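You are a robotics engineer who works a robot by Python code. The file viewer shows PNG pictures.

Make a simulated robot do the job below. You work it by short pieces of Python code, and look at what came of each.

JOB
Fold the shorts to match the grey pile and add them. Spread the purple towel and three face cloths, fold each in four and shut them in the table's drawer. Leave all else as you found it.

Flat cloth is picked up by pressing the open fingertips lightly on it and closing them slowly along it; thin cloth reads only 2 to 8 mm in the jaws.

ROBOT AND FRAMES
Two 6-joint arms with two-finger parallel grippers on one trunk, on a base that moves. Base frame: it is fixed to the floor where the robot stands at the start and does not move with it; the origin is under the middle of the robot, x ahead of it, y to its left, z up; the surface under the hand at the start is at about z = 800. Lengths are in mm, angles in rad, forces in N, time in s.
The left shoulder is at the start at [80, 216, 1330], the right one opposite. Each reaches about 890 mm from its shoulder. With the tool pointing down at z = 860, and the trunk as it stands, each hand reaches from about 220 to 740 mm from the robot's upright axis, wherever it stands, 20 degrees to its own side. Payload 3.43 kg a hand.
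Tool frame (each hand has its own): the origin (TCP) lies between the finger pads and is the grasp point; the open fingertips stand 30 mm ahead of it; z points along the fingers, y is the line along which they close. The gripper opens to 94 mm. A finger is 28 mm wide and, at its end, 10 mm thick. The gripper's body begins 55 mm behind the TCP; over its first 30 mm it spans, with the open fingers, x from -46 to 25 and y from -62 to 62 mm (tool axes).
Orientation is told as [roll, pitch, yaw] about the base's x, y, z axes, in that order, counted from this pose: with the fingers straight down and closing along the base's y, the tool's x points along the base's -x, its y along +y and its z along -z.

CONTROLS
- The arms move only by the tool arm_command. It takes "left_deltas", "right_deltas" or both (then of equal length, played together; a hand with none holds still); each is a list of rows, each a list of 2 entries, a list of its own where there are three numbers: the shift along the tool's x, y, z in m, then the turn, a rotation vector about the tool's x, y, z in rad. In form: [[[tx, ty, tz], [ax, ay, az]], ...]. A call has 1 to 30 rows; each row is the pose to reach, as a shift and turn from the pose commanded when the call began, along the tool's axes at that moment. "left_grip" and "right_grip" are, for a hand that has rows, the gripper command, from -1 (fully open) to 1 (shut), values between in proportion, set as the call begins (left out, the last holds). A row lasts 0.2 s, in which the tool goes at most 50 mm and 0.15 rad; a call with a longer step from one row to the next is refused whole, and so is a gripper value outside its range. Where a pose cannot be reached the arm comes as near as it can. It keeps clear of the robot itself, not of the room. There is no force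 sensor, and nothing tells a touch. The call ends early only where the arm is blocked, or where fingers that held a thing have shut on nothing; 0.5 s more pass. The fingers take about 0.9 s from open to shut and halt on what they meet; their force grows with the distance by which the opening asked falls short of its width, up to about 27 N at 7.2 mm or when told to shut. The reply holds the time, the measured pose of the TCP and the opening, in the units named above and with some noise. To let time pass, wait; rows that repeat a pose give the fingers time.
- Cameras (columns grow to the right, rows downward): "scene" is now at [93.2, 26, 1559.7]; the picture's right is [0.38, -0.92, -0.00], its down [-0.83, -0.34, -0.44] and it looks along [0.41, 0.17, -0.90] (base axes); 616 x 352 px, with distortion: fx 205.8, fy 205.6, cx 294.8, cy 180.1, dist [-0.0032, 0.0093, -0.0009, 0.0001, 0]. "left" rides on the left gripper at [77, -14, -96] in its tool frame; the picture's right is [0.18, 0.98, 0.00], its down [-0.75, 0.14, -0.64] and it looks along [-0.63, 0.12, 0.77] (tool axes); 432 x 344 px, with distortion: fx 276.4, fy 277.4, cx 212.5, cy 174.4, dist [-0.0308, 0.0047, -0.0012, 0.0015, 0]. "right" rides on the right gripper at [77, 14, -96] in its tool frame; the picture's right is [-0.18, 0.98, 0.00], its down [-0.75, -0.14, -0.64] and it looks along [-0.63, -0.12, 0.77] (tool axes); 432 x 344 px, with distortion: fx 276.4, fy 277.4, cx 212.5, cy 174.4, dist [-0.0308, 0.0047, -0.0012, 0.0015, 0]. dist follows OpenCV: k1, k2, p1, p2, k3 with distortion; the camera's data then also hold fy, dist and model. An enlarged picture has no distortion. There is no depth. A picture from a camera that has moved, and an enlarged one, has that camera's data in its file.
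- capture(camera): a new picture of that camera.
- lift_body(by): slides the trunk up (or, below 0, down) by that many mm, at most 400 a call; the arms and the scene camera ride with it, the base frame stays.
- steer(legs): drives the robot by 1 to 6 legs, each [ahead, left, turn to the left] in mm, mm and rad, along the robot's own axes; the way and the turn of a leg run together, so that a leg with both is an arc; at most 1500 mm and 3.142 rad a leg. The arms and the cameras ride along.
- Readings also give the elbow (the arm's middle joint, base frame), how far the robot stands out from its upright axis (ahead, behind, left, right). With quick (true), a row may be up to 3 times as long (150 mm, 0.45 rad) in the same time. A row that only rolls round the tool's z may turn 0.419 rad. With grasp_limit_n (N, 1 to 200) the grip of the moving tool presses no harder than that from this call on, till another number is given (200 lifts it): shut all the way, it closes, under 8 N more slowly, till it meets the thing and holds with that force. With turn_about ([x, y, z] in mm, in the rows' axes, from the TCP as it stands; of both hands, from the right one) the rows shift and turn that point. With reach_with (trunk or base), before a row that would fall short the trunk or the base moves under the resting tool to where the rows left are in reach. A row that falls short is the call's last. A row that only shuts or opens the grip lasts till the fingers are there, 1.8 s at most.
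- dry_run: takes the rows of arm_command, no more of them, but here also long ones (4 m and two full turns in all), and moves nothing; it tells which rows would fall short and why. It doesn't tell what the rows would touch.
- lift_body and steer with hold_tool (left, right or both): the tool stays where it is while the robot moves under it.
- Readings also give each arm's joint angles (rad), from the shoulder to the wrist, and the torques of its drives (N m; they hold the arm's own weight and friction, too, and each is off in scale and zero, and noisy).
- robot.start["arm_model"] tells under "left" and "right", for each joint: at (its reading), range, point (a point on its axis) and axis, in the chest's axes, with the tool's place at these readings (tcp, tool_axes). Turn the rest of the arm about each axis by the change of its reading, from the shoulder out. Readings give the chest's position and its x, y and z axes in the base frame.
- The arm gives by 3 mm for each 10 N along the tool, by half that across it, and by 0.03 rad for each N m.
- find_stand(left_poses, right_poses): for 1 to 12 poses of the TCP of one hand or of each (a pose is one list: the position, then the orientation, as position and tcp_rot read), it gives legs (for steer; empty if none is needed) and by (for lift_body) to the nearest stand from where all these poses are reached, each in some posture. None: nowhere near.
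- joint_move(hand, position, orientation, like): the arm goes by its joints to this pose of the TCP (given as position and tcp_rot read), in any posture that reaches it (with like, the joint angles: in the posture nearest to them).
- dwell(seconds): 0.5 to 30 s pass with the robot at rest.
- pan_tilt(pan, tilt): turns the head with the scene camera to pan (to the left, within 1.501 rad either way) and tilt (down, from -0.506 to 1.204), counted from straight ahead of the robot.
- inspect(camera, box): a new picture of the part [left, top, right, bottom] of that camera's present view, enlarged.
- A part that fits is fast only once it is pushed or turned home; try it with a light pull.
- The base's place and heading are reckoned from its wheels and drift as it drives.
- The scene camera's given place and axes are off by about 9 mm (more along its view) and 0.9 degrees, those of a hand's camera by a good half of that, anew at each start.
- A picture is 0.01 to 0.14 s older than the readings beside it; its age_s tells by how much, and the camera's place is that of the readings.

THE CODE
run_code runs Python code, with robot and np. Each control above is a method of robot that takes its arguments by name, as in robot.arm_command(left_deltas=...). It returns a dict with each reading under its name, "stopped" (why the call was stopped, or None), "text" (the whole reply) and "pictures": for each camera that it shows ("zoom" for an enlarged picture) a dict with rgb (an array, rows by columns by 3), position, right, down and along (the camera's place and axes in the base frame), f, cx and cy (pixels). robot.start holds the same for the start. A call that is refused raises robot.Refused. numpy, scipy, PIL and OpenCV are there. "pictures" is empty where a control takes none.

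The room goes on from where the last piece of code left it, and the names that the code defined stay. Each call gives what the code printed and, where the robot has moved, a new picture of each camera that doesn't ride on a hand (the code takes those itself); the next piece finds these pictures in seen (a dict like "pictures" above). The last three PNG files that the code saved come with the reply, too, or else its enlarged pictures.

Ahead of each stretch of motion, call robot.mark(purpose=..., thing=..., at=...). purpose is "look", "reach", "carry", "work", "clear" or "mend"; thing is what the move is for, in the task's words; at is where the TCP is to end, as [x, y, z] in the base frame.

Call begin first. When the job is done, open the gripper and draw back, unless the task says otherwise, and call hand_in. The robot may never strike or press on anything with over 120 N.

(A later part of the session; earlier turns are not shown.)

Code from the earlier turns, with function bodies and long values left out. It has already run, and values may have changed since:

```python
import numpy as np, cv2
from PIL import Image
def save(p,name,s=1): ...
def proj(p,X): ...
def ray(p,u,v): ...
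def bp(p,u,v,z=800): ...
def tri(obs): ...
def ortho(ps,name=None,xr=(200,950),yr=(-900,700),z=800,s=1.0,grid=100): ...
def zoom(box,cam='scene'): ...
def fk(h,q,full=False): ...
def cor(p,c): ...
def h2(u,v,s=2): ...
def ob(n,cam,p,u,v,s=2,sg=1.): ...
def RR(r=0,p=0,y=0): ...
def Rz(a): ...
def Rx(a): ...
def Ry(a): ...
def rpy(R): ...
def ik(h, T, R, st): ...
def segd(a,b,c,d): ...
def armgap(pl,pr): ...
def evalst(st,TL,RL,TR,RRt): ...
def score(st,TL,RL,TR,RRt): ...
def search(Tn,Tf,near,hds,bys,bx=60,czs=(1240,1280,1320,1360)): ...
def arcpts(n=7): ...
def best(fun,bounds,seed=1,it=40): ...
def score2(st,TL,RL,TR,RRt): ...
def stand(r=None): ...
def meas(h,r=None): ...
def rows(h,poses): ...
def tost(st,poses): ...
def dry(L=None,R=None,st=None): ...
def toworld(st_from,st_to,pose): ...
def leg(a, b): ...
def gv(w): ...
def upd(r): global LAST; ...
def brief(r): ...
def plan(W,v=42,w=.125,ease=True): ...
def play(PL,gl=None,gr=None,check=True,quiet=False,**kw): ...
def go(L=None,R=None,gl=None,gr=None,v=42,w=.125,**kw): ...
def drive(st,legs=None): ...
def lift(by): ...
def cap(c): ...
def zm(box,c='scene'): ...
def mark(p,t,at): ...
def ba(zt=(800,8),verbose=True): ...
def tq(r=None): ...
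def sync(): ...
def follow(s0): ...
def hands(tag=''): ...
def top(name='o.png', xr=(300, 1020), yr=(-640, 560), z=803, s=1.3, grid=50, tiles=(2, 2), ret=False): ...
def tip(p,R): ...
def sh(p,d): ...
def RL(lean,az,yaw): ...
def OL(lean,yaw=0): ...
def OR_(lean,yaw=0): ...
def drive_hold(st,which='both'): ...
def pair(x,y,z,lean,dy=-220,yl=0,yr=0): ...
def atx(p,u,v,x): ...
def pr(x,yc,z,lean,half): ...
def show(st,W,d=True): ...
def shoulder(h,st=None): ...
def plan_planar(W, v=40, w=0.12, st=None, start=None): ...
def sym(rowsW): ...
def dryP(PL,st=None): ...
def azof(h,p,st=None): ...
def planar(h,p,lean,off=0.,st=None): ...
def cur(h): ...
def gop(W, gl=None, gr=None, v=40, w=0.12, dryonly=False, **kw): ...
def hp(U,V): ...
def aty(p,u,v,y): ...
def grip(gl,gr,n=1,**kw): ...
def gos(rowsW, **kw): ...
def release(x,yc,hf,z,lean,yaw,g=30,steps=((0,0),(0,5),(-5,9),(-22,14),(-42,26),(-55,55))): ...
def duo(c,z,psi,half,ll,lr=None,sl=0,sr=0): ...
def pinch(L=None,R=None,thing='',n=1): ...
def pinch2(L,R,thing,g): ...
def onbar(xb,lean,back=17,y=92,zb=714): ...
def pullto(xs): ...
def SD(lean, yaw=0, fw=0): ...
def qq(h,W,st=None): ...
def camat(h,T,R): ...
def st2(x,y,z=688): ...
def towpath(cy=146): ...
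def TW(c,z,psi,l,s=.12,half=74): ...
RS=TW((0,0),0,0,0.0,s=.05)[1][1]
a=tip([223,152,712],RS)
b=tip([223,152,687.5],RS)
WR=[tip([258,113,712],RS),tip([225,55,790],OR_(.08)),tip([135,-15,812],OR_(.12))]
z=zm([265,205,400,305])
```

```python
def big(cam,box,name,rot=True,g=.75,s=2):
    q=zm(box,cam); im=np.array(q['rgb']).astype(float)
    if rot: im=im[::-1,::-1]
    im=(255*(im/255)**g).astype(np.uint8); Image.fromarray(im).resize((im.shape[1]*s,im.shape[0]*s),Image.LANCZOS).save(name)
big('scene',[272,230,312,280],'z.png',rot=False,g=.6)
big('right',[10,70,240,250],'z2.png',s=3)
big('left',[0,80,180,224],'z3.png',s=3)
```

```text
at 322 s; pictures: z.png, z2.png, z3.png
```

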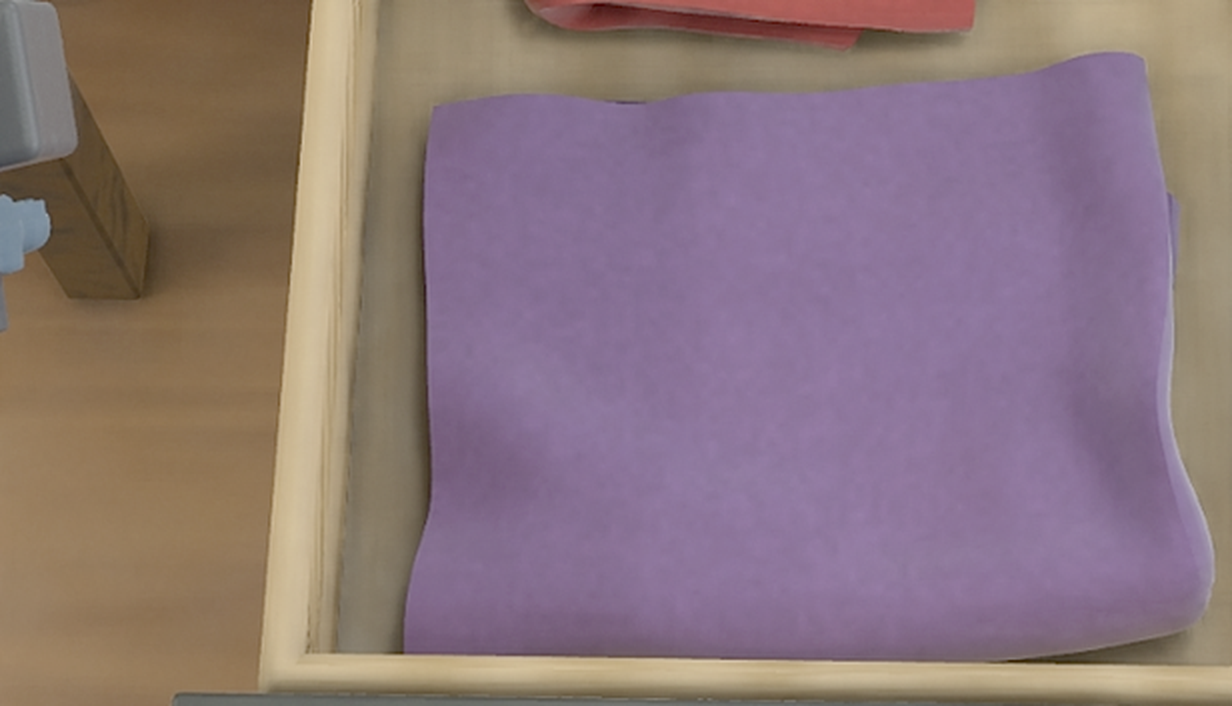

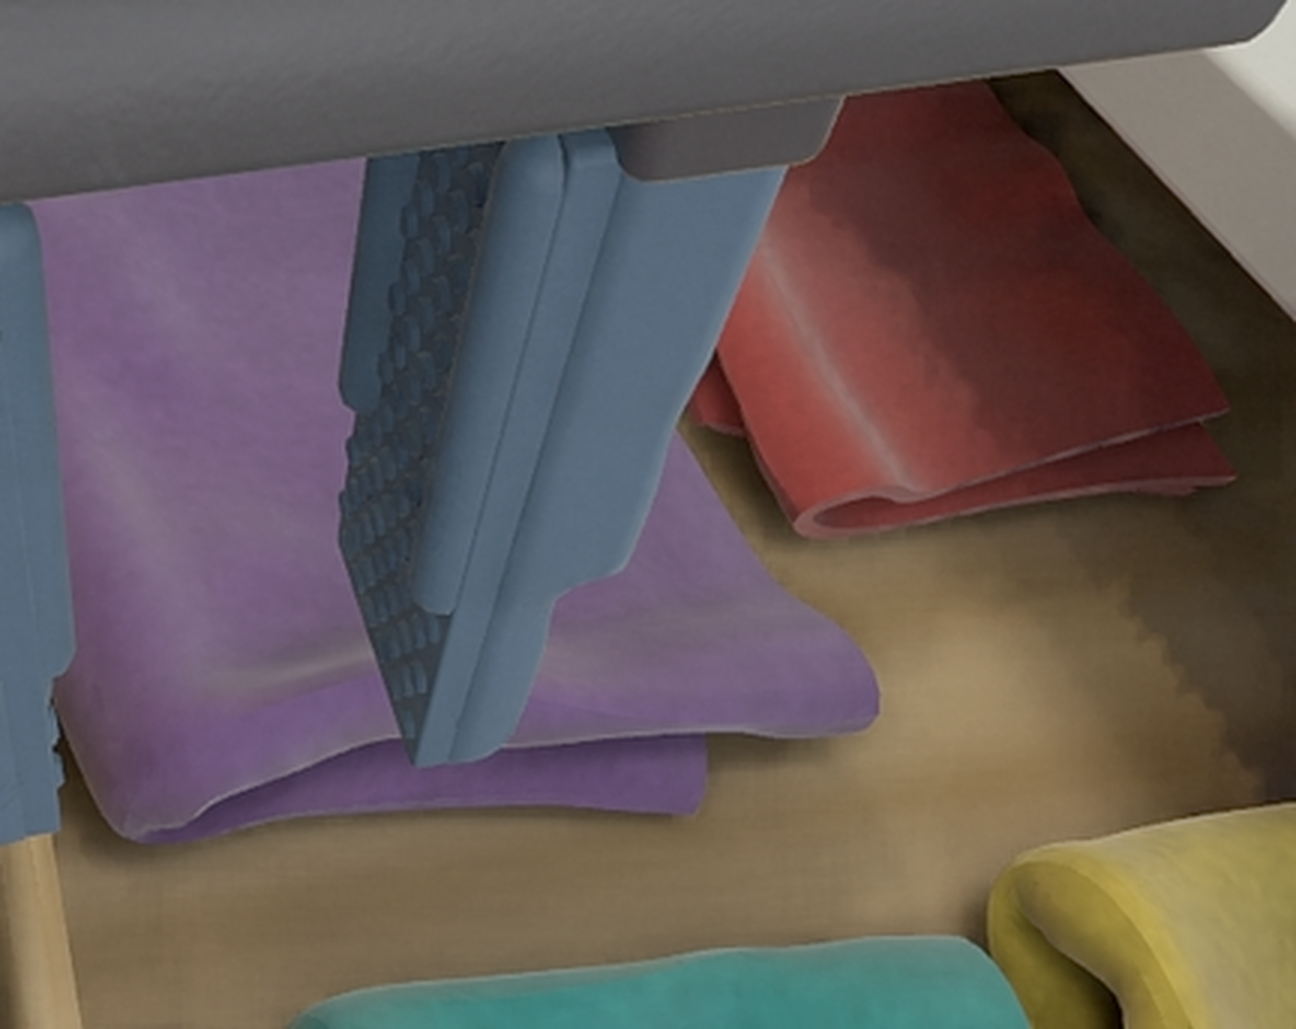

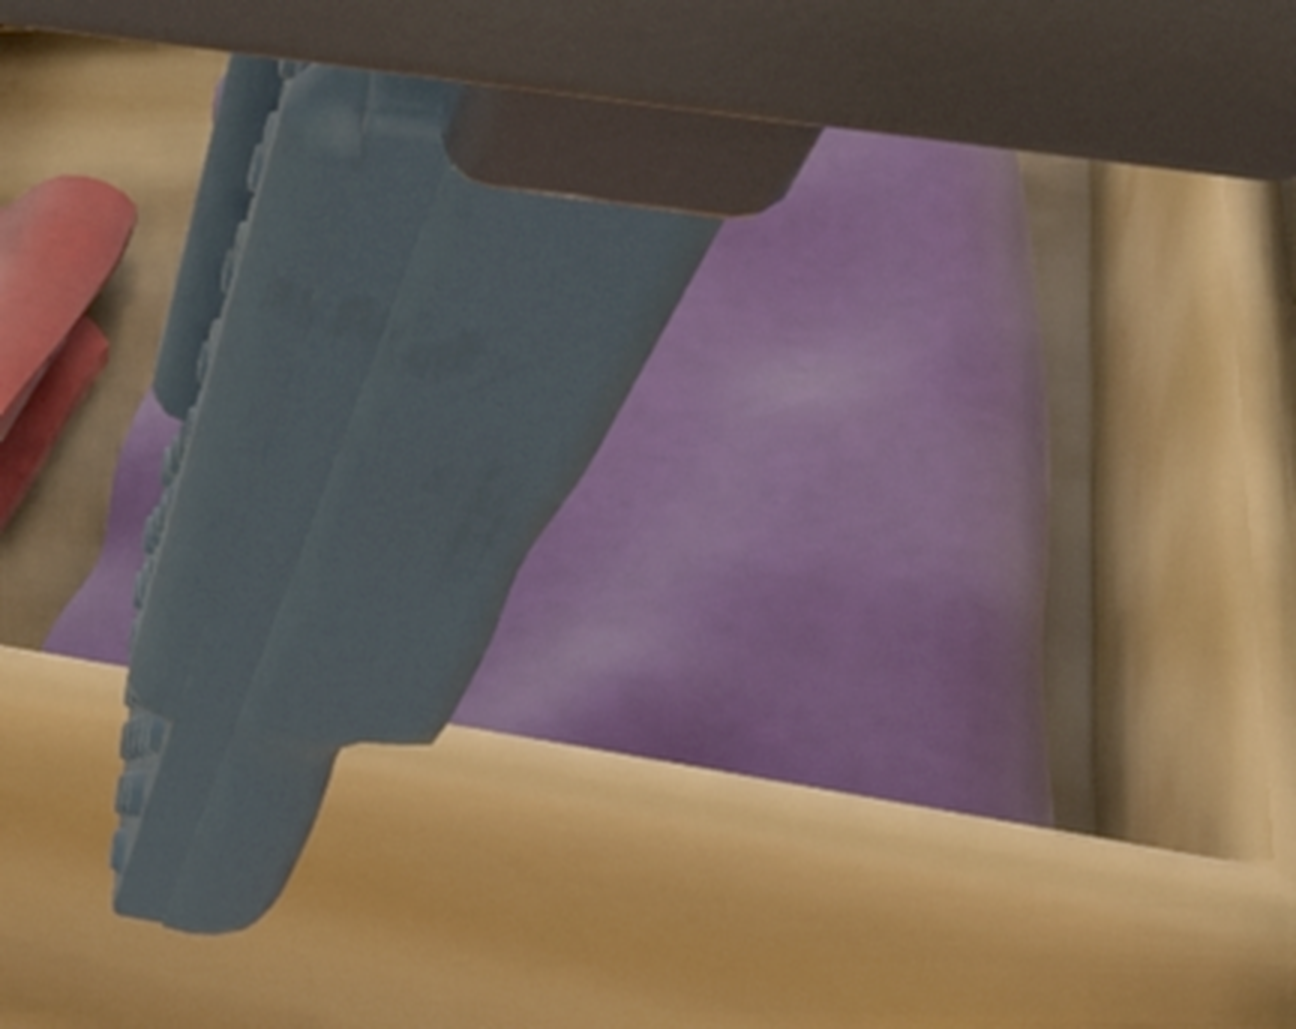

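```python
Tg=np.array([[285,245,680],[285,185,680],[200,245,680],[130,245,680]])
for tp,le,yw in (([325,245,822],0.0,-2.3),([335,240,825],0.05,-2.3),([320,235,815],0.0,-2.1)):
    Rv=Ry(-le)@RR(0,0,yw); p=tip(tp,Rv); qq('left',[p]); q=camat('left',*p); print(q['position'].round(), (2*(np.array([431,343])-proj(q,Tg))).round().tolist())
```

```text
[325. 245. 822.] (array([-0.38,  0.09,  0.  ,  1.86,  0.  , -1.95, -1.92]), np.float64(0.06), array([ 39., 360., 972.]), array([ 325.,  245., 1056.]))
[364. 304. 944.] [[515.0, 547.0], [449.0, 450.0], [646.0, 463.0], [736.0, 405.0]]
   [335. 240. 825.] (array([-0.4 ,  0.1 ,  0.  ,  1.86, -0.02, -1.91, -1.91]), np.float64(0.09), array([ 39., 359., 973.]), array([ 323.,  240., 1059.]))
[368. 299. 948.] [[550.0, 538.0], [481.0, 442.0], [679.0, 452.0], [768.0, 391.0]]
   [320. 235. 815.] (array([-0.41,  0.09,  0.  ,  1.84,  0.  , -1.93, -1.69]), np.float64(0.08), array([ 36., 359., 972.]), array([ 320.,  235., 1049.]))
[347. 301. 937.] [[525.0, 583.0], [475.0, 466.0], [686.0, 520.0], [801.0, 475.0]]
at 322 s; pictures: none, as the robot has not moved
```

```python
p=tip([325,243,823],RR(0,0,-2.3))
mark('look','purple towel',p[0])
go([tip([270,295,838],Ry(-.14)@RR(0,0,-1.85)),p],None,gl=90,v=40)
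hands('a'); big('left',[90,20,270,164],'z3.png',s=3,g=.65)
```

```text
t=324.2 l [325.3 241.7 852.7] rpy[-0.   0.  -2.3] w89.7 err[ 0.3 -1.3  0.7] | r [131.7 -16.1 840.7] rpy[-0.12 -0.    1.57] w32.2 err[ 0.2 -1.1 -0.1] |  stand [-105.9    170.2      0.002 1329.7  ]
at 324 s; pictures: scene, ha.png, z3.png
```

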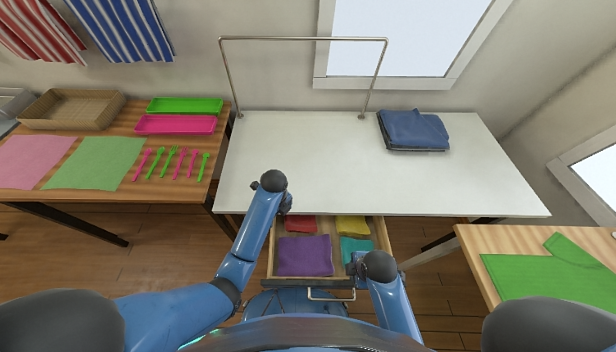

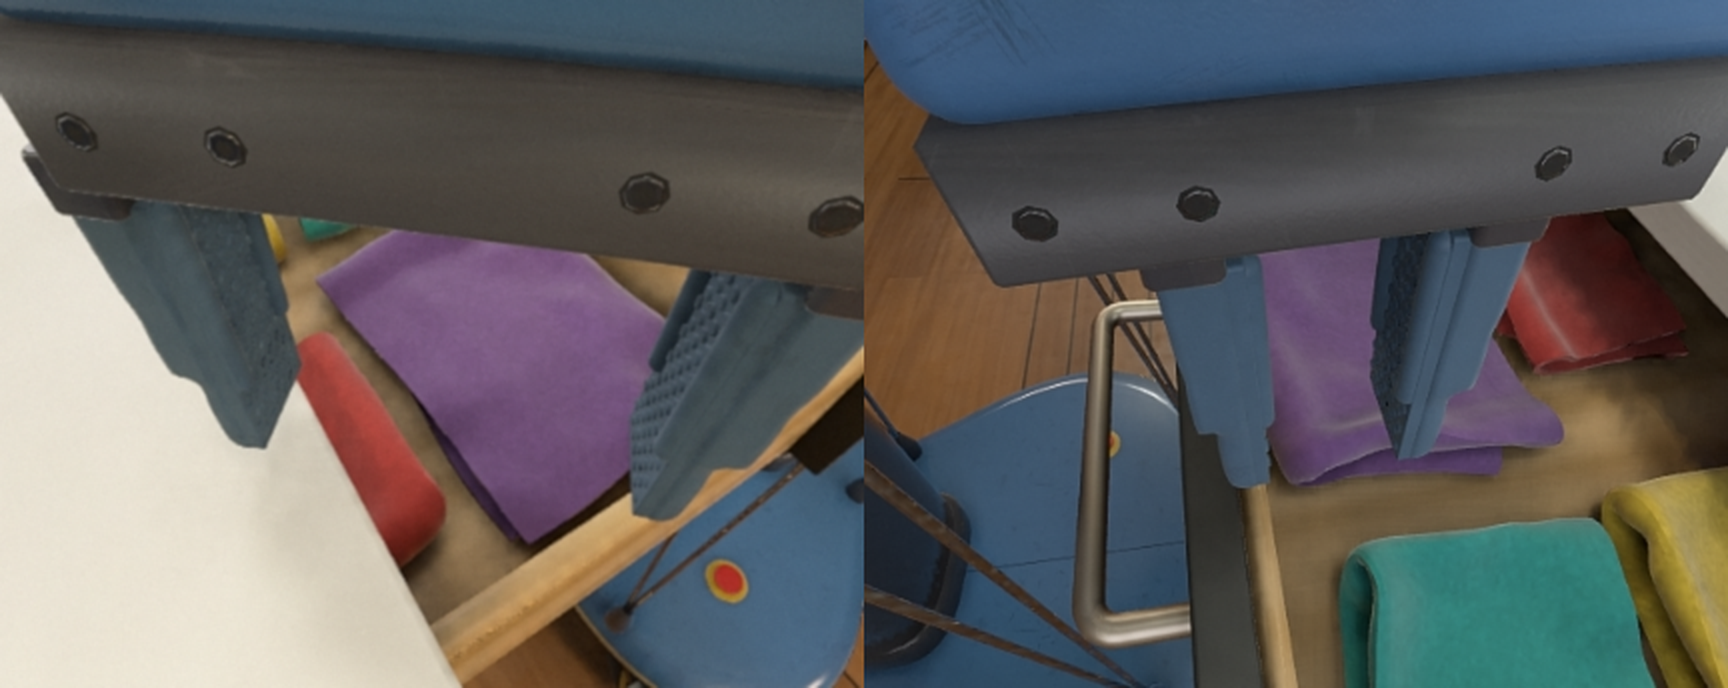

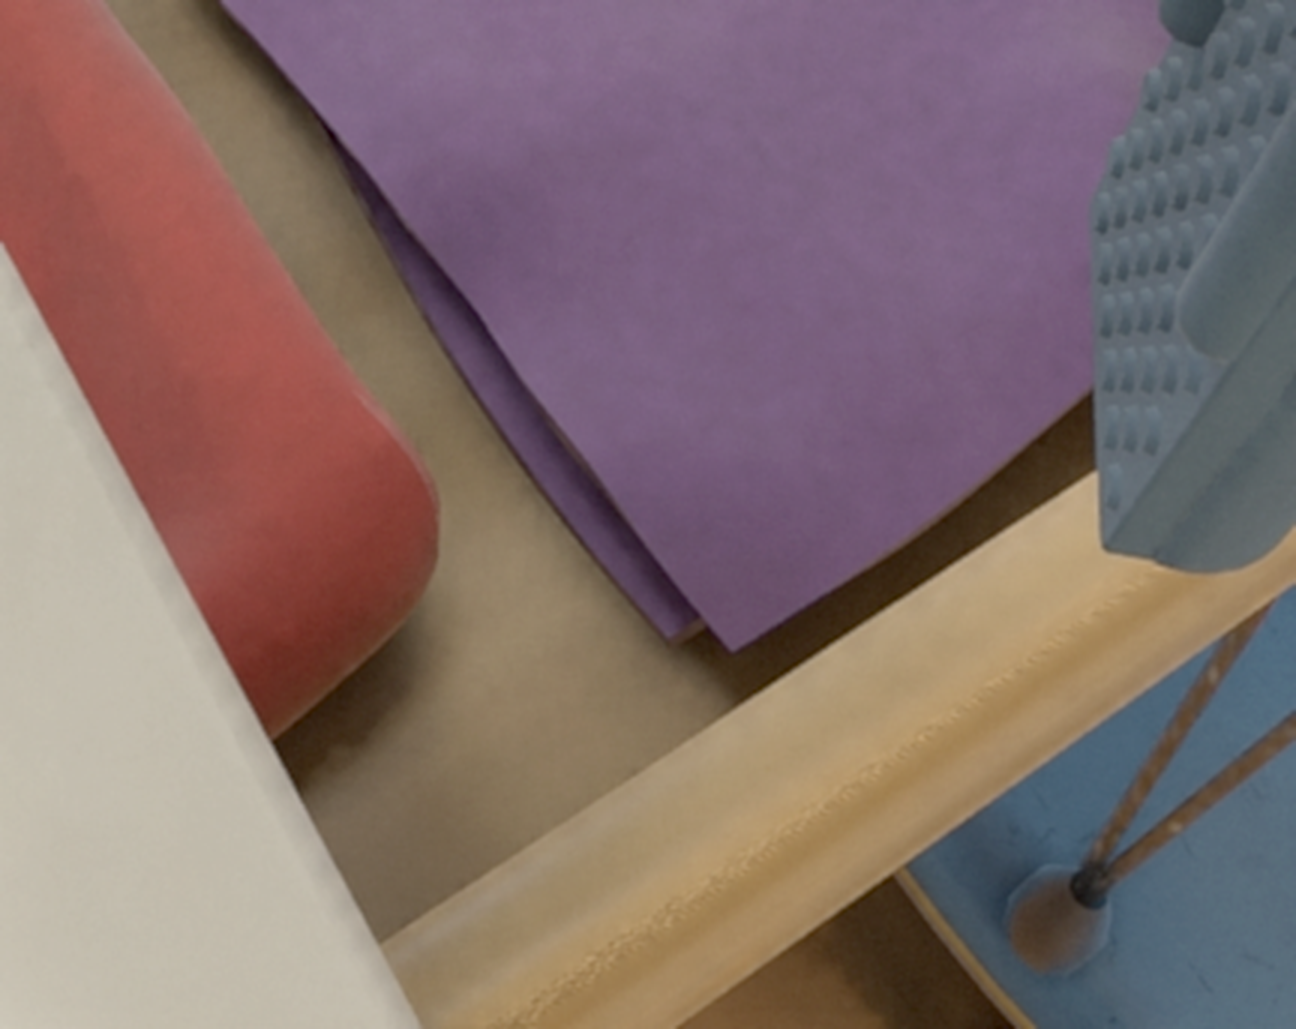

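```python
ql=zm([130,40,240,128],'left'); qs=zm([272,230,312,280])
im=np.array(ql['rgb']).astype(float)[::-1,::-1]; print(im.shape); im=(255*np.clip(im/150,0,1)**.6).astype(np.uint8); Image.fromarray(im).resize((im.shape[1]*3,im.shape[0]*3),Image.LANCZOS).save('z3.png')
q0=zm([90,20,270,164],'left'); H,Wd=np.array(q0['rgb']).shape[:2]
def zp(U,V,s=3): return (Wd-1-((U+.5)/s-.5),H-1-((V+.5)/s-.5))
print(tri([(q0,*zp(735,651)),(qs,434/2,106/2)]))
print('lower corner at z=682',bp(q0,*zp(672,640),682), bp(q0,*zp(672,640),690))
print('lower edge',bp(q0,*zp(380,235),682), bp(qs,625/2,102/2,682))
```

```text
(343, 432, 3)
(array([282.48628331, 245.95684347, 693.29061244]), [array([2.5, 1.7]), array([-1.7,  0.8])])
lower corner at z=682 [284.74952502 239.01696335 682.        ] [287.17294919 240.91263782 690.        ]
lower edge [286.93493215 164.82787981 682.        ] [288.85359399 187.7195294  682.        ]
at 324 s; pictures: z3.png
```

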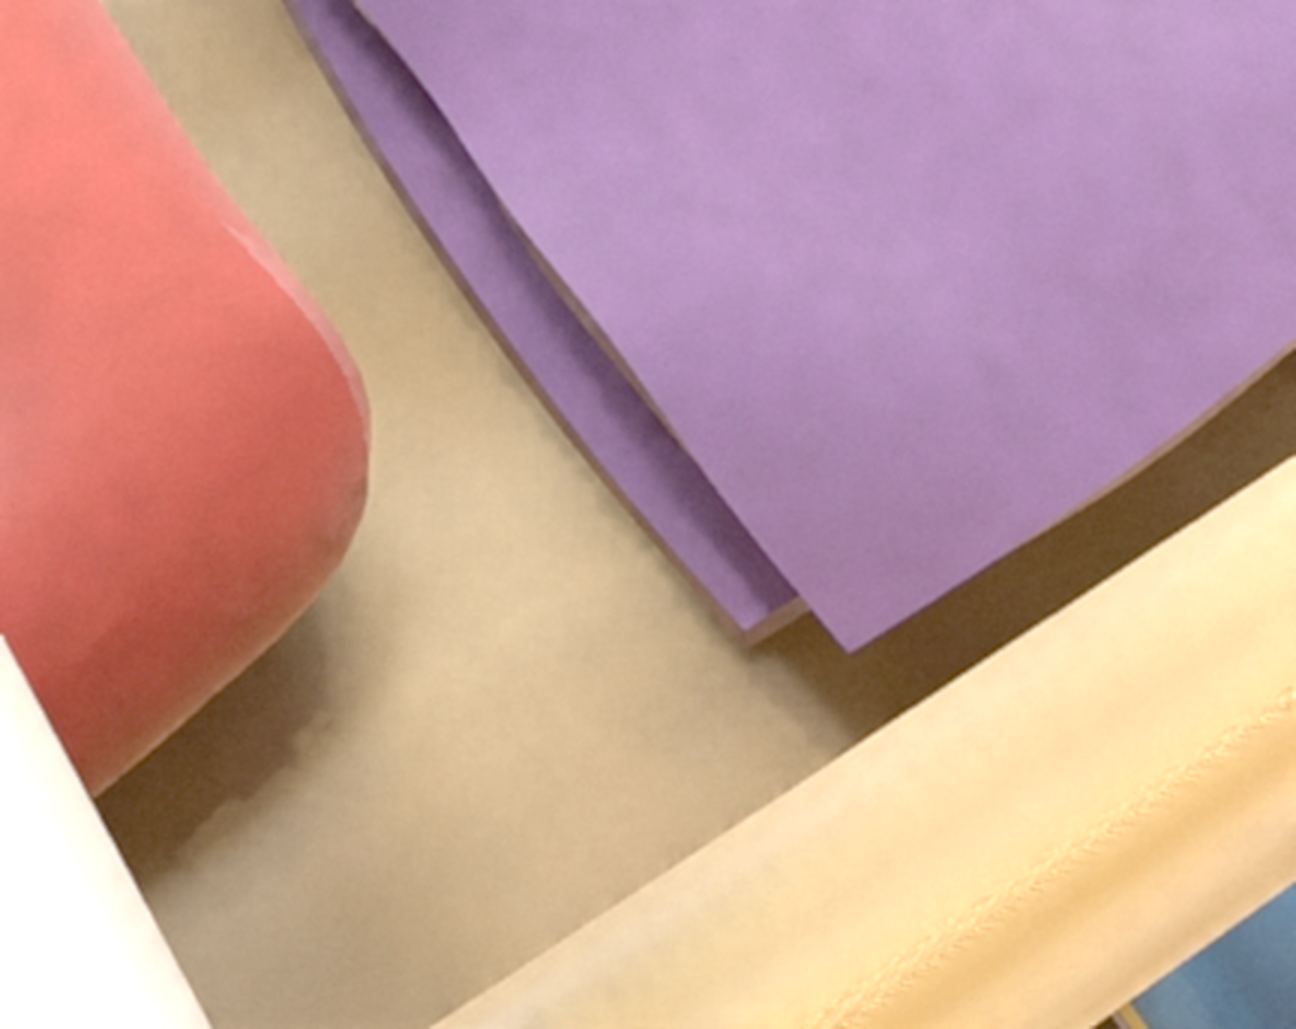

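```python
def edge3d(pa,ptsa,pb,ptsb):
    # ptsa: pixel list in pa; ptsb: polyline in pb
    pb_d=np.vstack([np.linspace(ptsb[i],ptsb[i+1],30) for i in range(len(ptsb)-1)])
    out=[]
    for u,v in ptsa:
        zs=np.arange(665,740,.5); P=np.array([bp(pa,u,v,z) for z in zs]); uv=proj(pb,P)
        d=np.linalg.norm(uv[:,None]-pb_d[None],axis=2).min(1); k=d.argmin(); out.append((*P[k].round(),round(d[k],1)))
    return out
far_l=[zp(*p) for p in ((735,651),(660,565),(590,480),(540,410),(485,325),(420,245),(350,155),(290,80),(225,5))]
far_s=np.array([(434,106),(480,98),(520,94),(570,97),(610,102),(650,103),(700,94),(750,92),(850,90),(950,80),(1030,72)])/2
for o in edge3d(q0,far_l,qs,far_s): print(np.array(o))
left_l=[zp(*p) for p in ((735,651),(820,595),(900,545),(960,502),(1030,442),(1090,390))]
left_s=np.array([(434,106),(426,150),(424,200),(426,300),(430,400),(433,500),(412,570)])/2
print()
for o in edge3d(q0,left_l,qs,left_s): print(np.array(o))
```

```text
[282.  247.  694.    3.8]
[284.  233.  696.    0.1]
[286.  219.  696.    0.2]
[286.  207.  696.    0.2]
[285.  192.  694.    0.2]
[286.  175.  694.    0.3]
[288.  157.  696.    0.4]
[289.  141.  696.    0.5]
[290.  121.  694.    0.4]

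[280.  246.  688.    0.3]
[268.  247.  692.    0.2]
[253.  246.  690.    0.3]
[241.  245.  688.    0.2]
[229.  244.  691.    0.3]
[217.  243.  692.    0.2]
at 324 s; pictures: none, as the robot has not moved
```

```python
def onbarR(xb,lean,back=17,y=-4,zb=714):
    R=OR_(lean); return (np.array([xb,y,zb])-(29-back)*R[:,2],R)
B=onbarR(56.5,.12)
WR=[tip([75,-8,800],OR_(.12)),sh(B,[-4,0,50]),B]
WL=[tip([290,300,845],Ry(-.14)@RR(0,0,-1.95)),tip([262,345,865],Ry(-.25)@RR(0,0,-1.7)),tip([245,375,875],Ry(-.3)@RR(0,0,-1.57))]
PU=[onbarR(150,.3),onbarR(260,.55),onbarR(339,.75)]
qq('right',WR+PU); qq('left',WL)
print(dry(None,WR+PU)[:400])
```

```text
[ 75.  -8. 800.] (array([-0.47, -0.81,  0.  ,  2.43, -0.05, -1.51, -1.1 ]), np.float64(0.13), array([-237., -153., 1053.]), array([  47.,   -8., 1032.]))
   [ 55.  -4. 747.] (array([-0.67, -0.83,  0.  ,  2.27, -0.08, -1.34, -0.89]), np.float64(0.3), array([-217., -196., 1059.]), array([ 27.,  -4., 979.]))
   [ 59.  -4. 697.] (array([-0.63, -0.78,  0.  ,  2.09, -0.08, -1.22, -0.92]), np.float64(0.37), array([-210., -180., 1046.]), array([ 31.,  -4., 929.]))
   [155.  -4. 698.] (array([-0.35, -0.64,  0.  ,  2.02, -0.11, -1.1 , -1.18]), np.float64(0.51), array([-200., -110., 1017.]), array([ 86.,  -4., 921.]))
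   [269.  -4. 700.] (array([-0.23, -0.47,  0.  ,  1.87, -0.16, -0.87, -1.27]), np.float64(0.69), array([-152.,  -75.,  989.]), array([147.,  -4., 899.]))
   [351.  -4. 702.] (array([-0.19, -0.33,  0.  ,  1.69, -0.22, -0.63, -1.26]), np.float64(0.82), array([-107.,  -61.,  975.]), array([191.,  -4., 873.]))
   [290. 300. 845.] (array([-0.3 , -0.11,  0.  ,  2.15, -0.04, -1.91, -1.67]), np.float64(0.1), array([-30., 387., 966.]), array([ 257.,  300., 1077.]))
   [262. 345. 865.] (array([-0.18, -0.27,  0.  ,  2.35, -0.04, -1.83, -1.54]), np.float64(0.18), array([-87., 397., 971.]), array([ 204.,  345., 1092.]))
   [245. 375. 875.] (array([-0.06, -0.36,  0.  ,  2.44, -0.02, -1.77, -1.52]), np.float64(0.13), array([-120.,  391.,  978.]), array([ 176.,  375., 1099.]))
every row is in reach
at 324 s; pictures: scene
```

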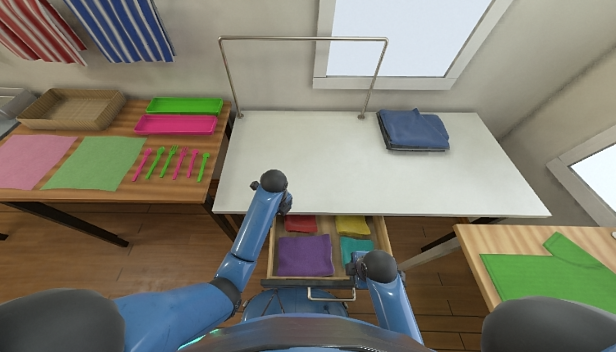

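```python
big('scene',[270,275,370,325],'z.png',rot=False,g=.7)
r=cap('right'); im=np.array(r['rgb'])[::-1,::-1].astype(float); im=(255*(im/255)**.65).astype(np.uint8); Image.fromarray(im).resize((1296,1032),Image.LANCZOS).save('z2.png')
```

```text
at 324 s; pictures: z.png, z2.png
```

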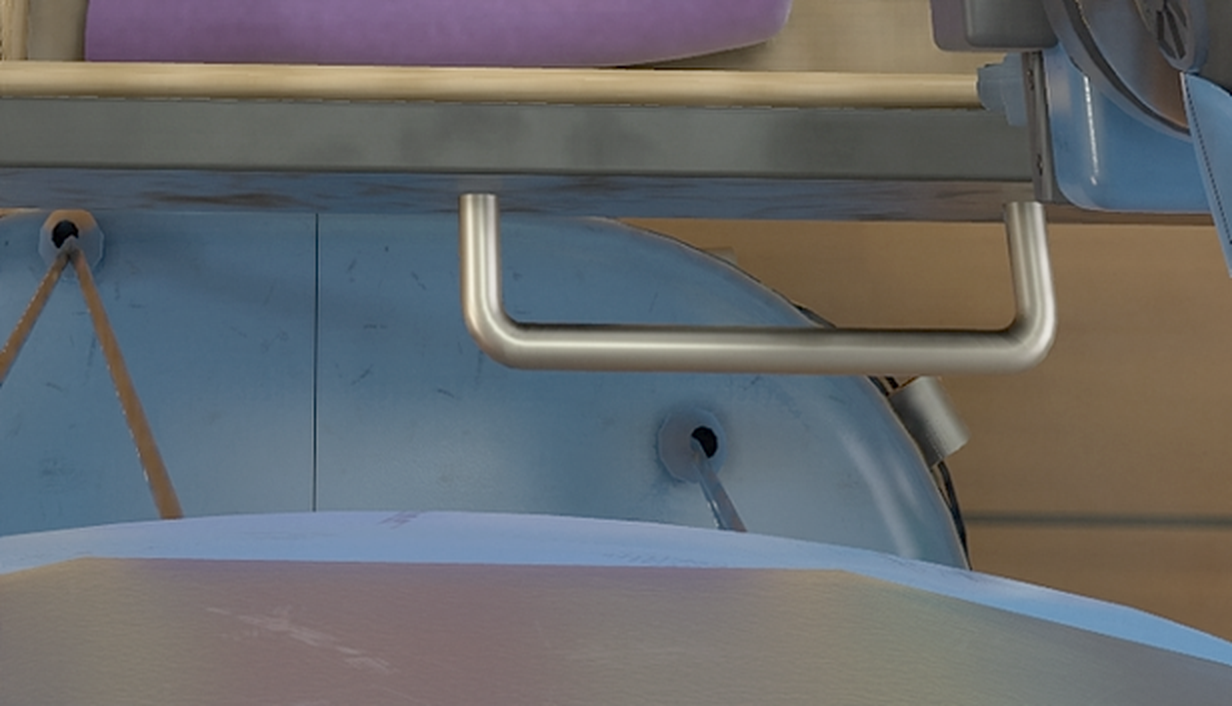

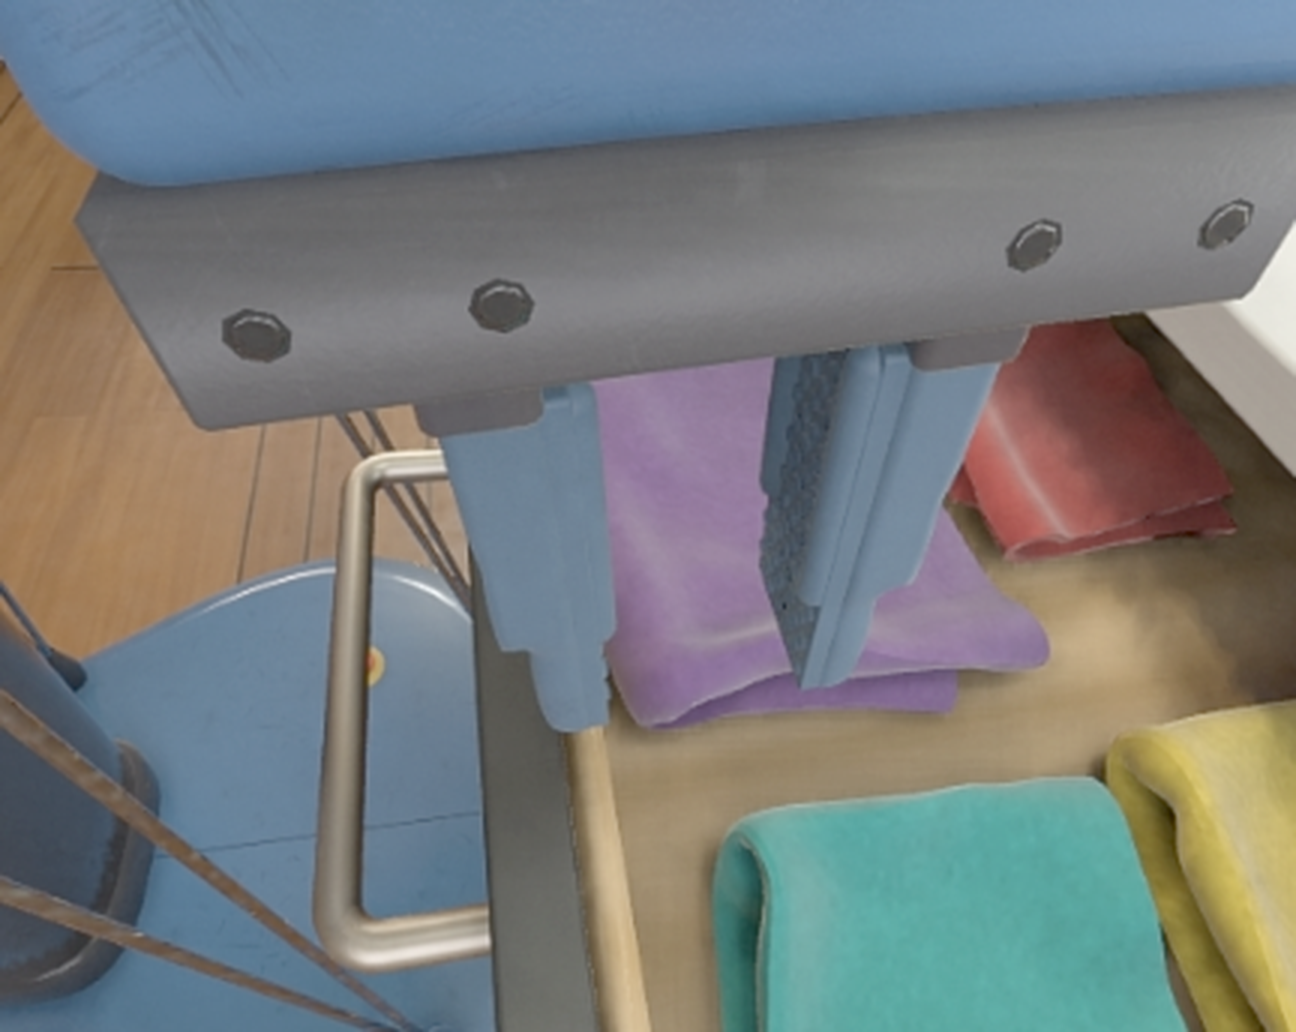

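```python
qs=zm([270,275,370,325]); d1=ray(qs,700/2,458/2); d2=ray(qs,738/2,530/2); n=np.cross(d1,d2)
for U,V in ((400,1020),(200,865),(0,700),(200,965),(0,895)):
    u,v=431-((U+.5)/3-.5),343-((V+.5)/3-.5); d=ray(r,u,v); t=n@(qs['position']-r['position'])/(n@d); print((r['position']+t*d).round(), [bp(r,u,v,z).round()[:2] for z in (600,700)])
```

```text
[ 33.  15. 378.] [array([ 60., -27.]), array([ 72., -46.])]
[ -6.  28. 620.] [array([-13.,  36.]), array([21., -2.])]
[-23.  35. 731.] [array([-102.,  116.]), array([-42.,  54.])]
[-20.  12. 561.] [array([-8.,  1.]), array([ 24., -26.])]
[-47.  12. 662.] [array([-80.,  35.]), array([-26.,  -3.])]
at 324 s; pictures: 804_zoom.png
```

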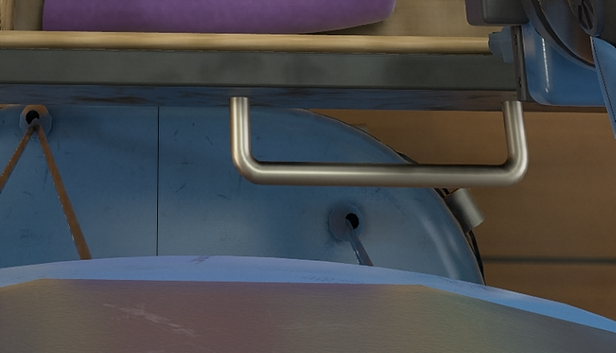

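```python
YB=-9
B=onbarR(56.5,.08,y=YB)
WR=[tip([72,-11,795],OR_(.09)),sh(B,[-2,0,48]),B]
mark('reach','drawer',B[0])
go(WL,WR,gl=90,gr=30,v=34)
tq(); hands('a')
```

```text
t=326.2 l [236.3 373.8 903.8] rpy[ 0.3   0.   -1.57] w89.7 err[-0.1 -1.2  1.1] | r [ 55.3  -9.7 726. ] rpy[-0.09  0.    1.57] w29.3 err[-0.2 -0.7  0. ] |  stand [-106.2    170.1      0.002 1329.7  ] 
tq L [0.16, 1.79, -0.21, 7.35, 0.08, 0.22, 0.06] R [0.47, -4.25, -0.02, 7.87, -0.11, 0.25, -0.16]
at 326 s; pictures: scene, ha.png
```

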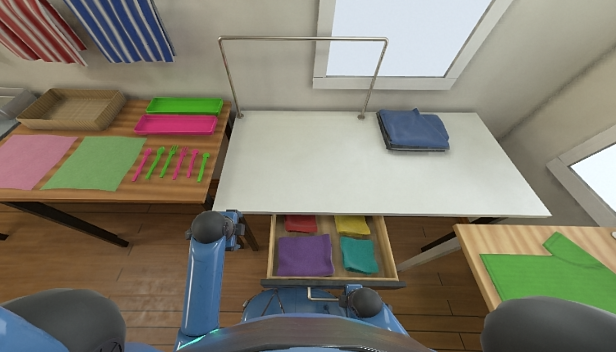

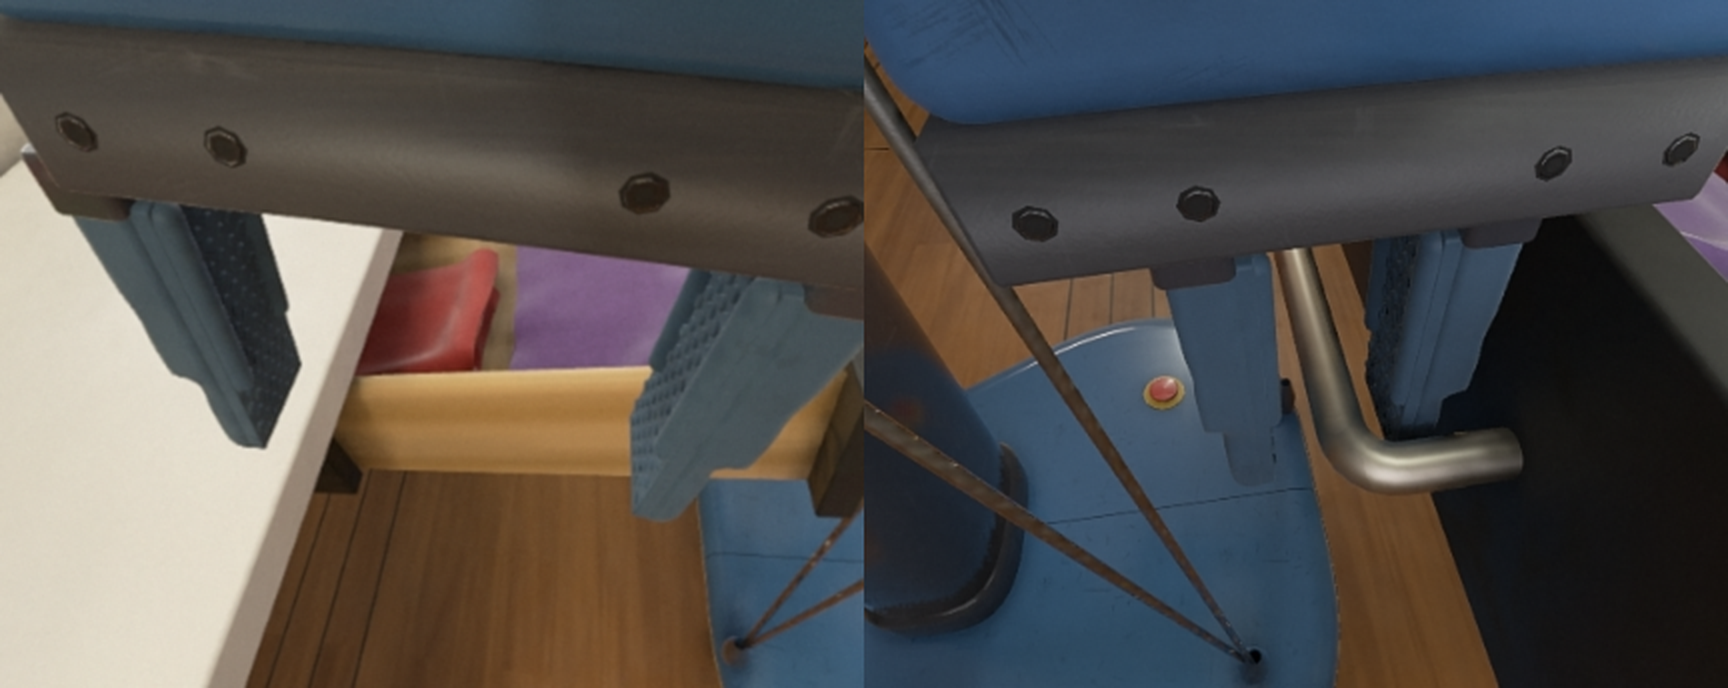

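```python
grip(None,0,n=1,grasp_limit_n=200)
PU=[onbarR(150,.28,y=YB),onbarR(255,.54,y=YB),onbarR(322,.73,y=YB)]
mark('work','drawer',onbarR(331,.75,y=YB)[0])
go(None,PU,gr=0,v=24)
def barx():
    T,R=meas('right'); return (T+12*R[:,2]).round(1)
print(barx()); tq(); hands('a'); z=zm([265,195,400,270]); save(z,'z.png',2)
```

```text
t=326.9 l [236.7 373.8 903.1] rpy[ 0.3   0.   -1.57] w89.7 err[ 0.3 -1.2  0.4] | r [ 57.7  -9.4 726.3] rpy[-0.08  0.    1.58] w11.8 err[ 2.2 -0.4  0.3] |  stand [-105.1    170.2      0.002 1329.7  ] 
t=329.7 l [234.9 374.2 903.8] rpy[ 0.3   0.   -1.57] w89.7 err[-1.5 -0.8  1.1] | r [307.9  -9.  721.6] rpy[-0.72  0.01  1.58] w11.8 err[-6.1  0.  -1.3] |  stand [-107.8    170.9      0.002 1329.6  ] 
[315.8  -9.  712.6]
tq L [-0.05, 2.56, -0.26, 7.35, -0.01, 0.21, -0.01] R [2.22, 9.25, 0.85, 10.94, -1.07, 2.8, -0.04]
at 330 s; pictures: scene, ha.png, z.png
```

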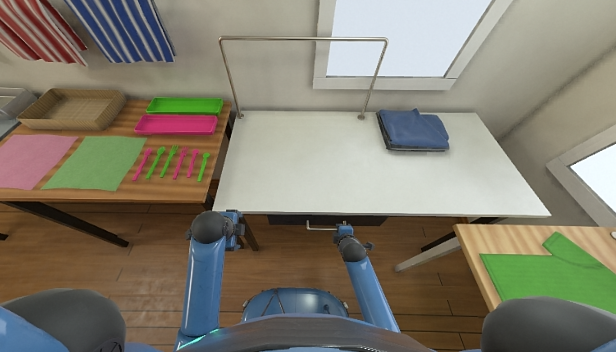

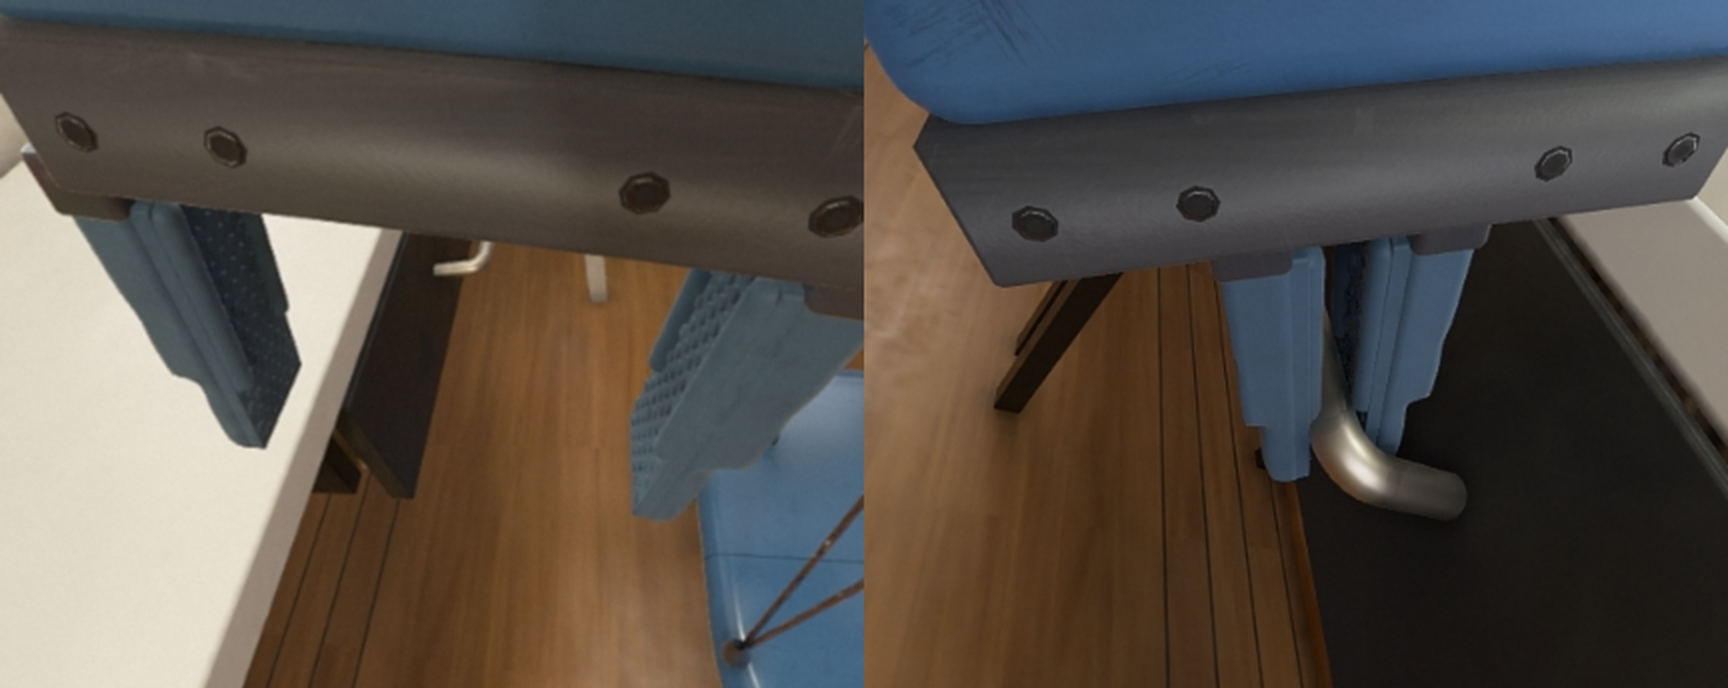

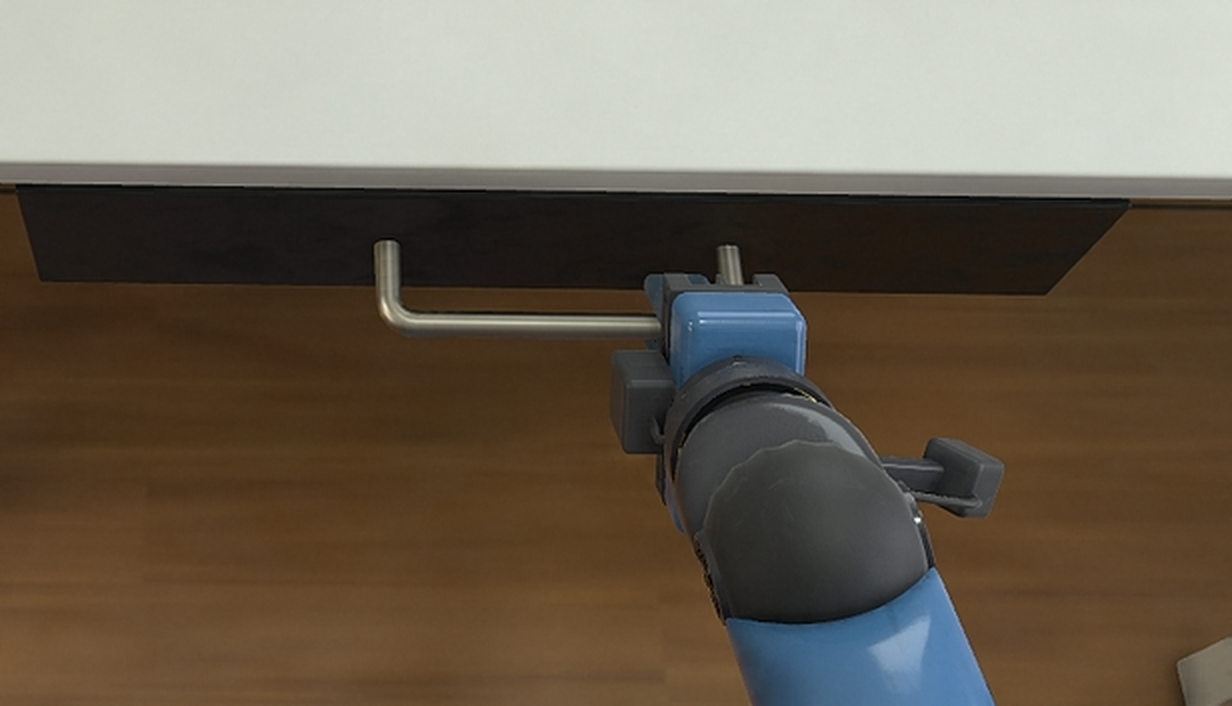

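```python
go(None,[onbarR(343,.77,y=YB)],gr=0,v=8)
print(barx()); tq(); hands('a')
```

```text
t=330.7 l [234.8 374.1 903.8] rpy[ 0.3   0.   -1.57] w89.7 err[-1.6 -0.9  1.1] | r [326.8  -9.  721.2] rpy[-0.75  0.01  1.58] w11.9 err[-7.8  0.  -1.4] |  stand [-108.     170.8      0.002 1329.6  ] 
[335.   -9.  712.4]
tq L [-0.17, 2.48, -0.25, 7.42, -0.02, 0.15, 0.0] R [1.91, 11.62, 0.65, 11.97, -0.8, 3.05, -0.09]
at 331 s; pictures: scene, ha.png
```

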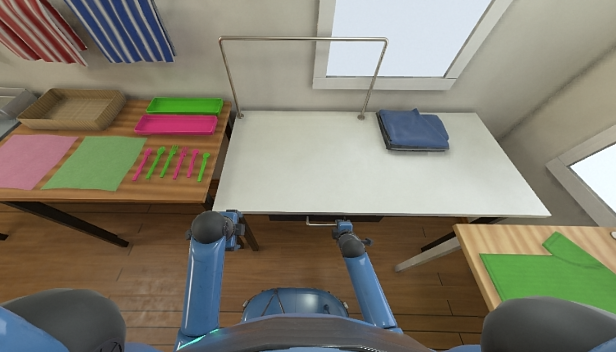

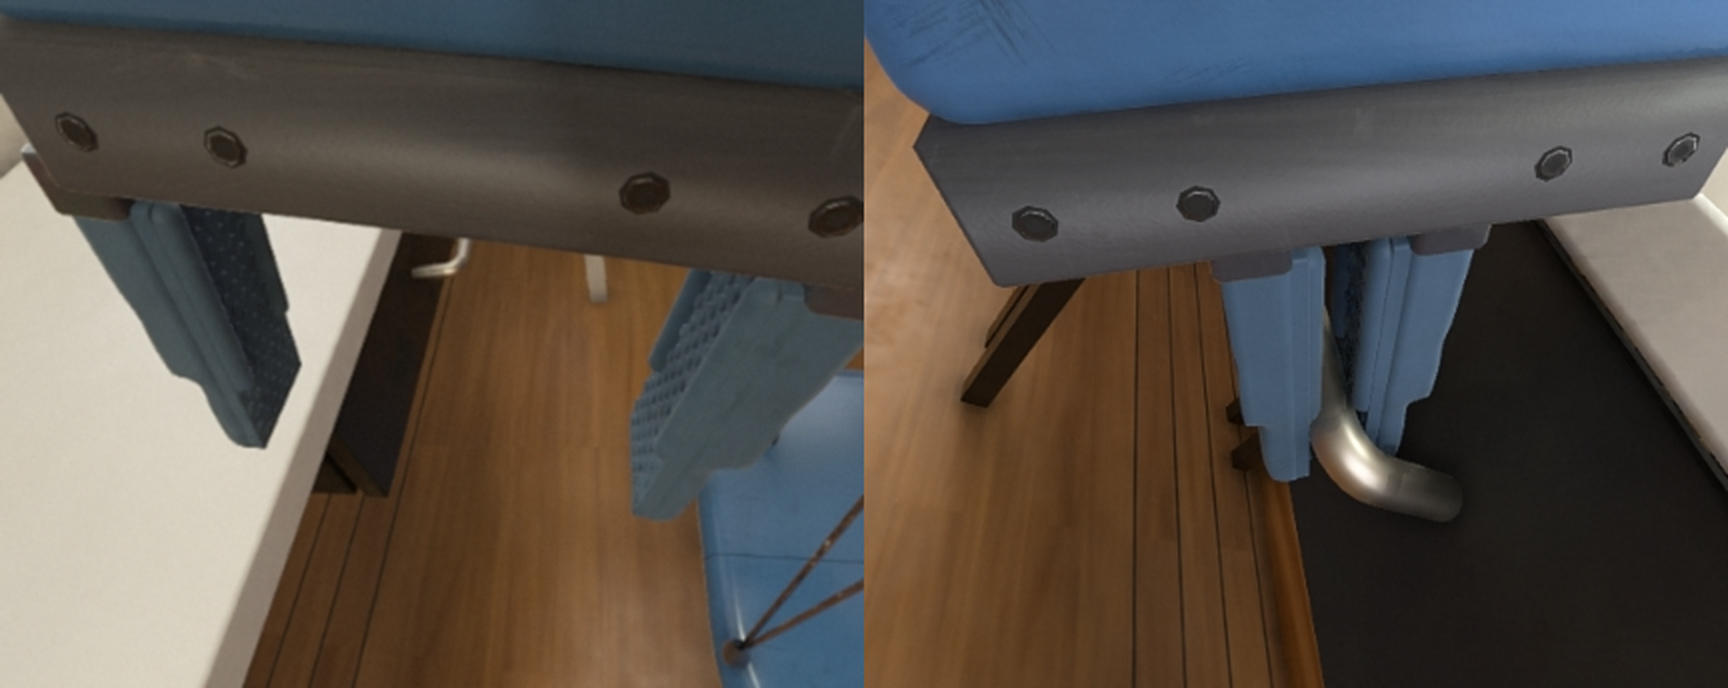

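```python
go(None,[onbarR(348,.78,y=YB)],gr=0,v=8)
print(barx()); tq()
big('left',[220,70,310,142],'z3.png',s=2,g=.5)
```

```text
t=331.3 l [233.1 374.4 904.3] rpy[ 0.3   0.   -1.57] w89.7 err[-3.3 -0.6  1.6] | r [326.9  -9.  721.1] rpy[-0.76  0.    1.58] w11.8 err[-12.7   0.   -1.4] |  stand [-110.5    171.3      0.002 1329.7  ] 
[335.2  -9.  712.4]
tq L [-0.05, 2.31, -0.13, 7.49, -0.01, 0.2, 0.01] R [2.61, 14.81, 0.0, 13.79, -1.2, 3.8, 0.18]
at 331 s; pictures: scene, z3.png
```

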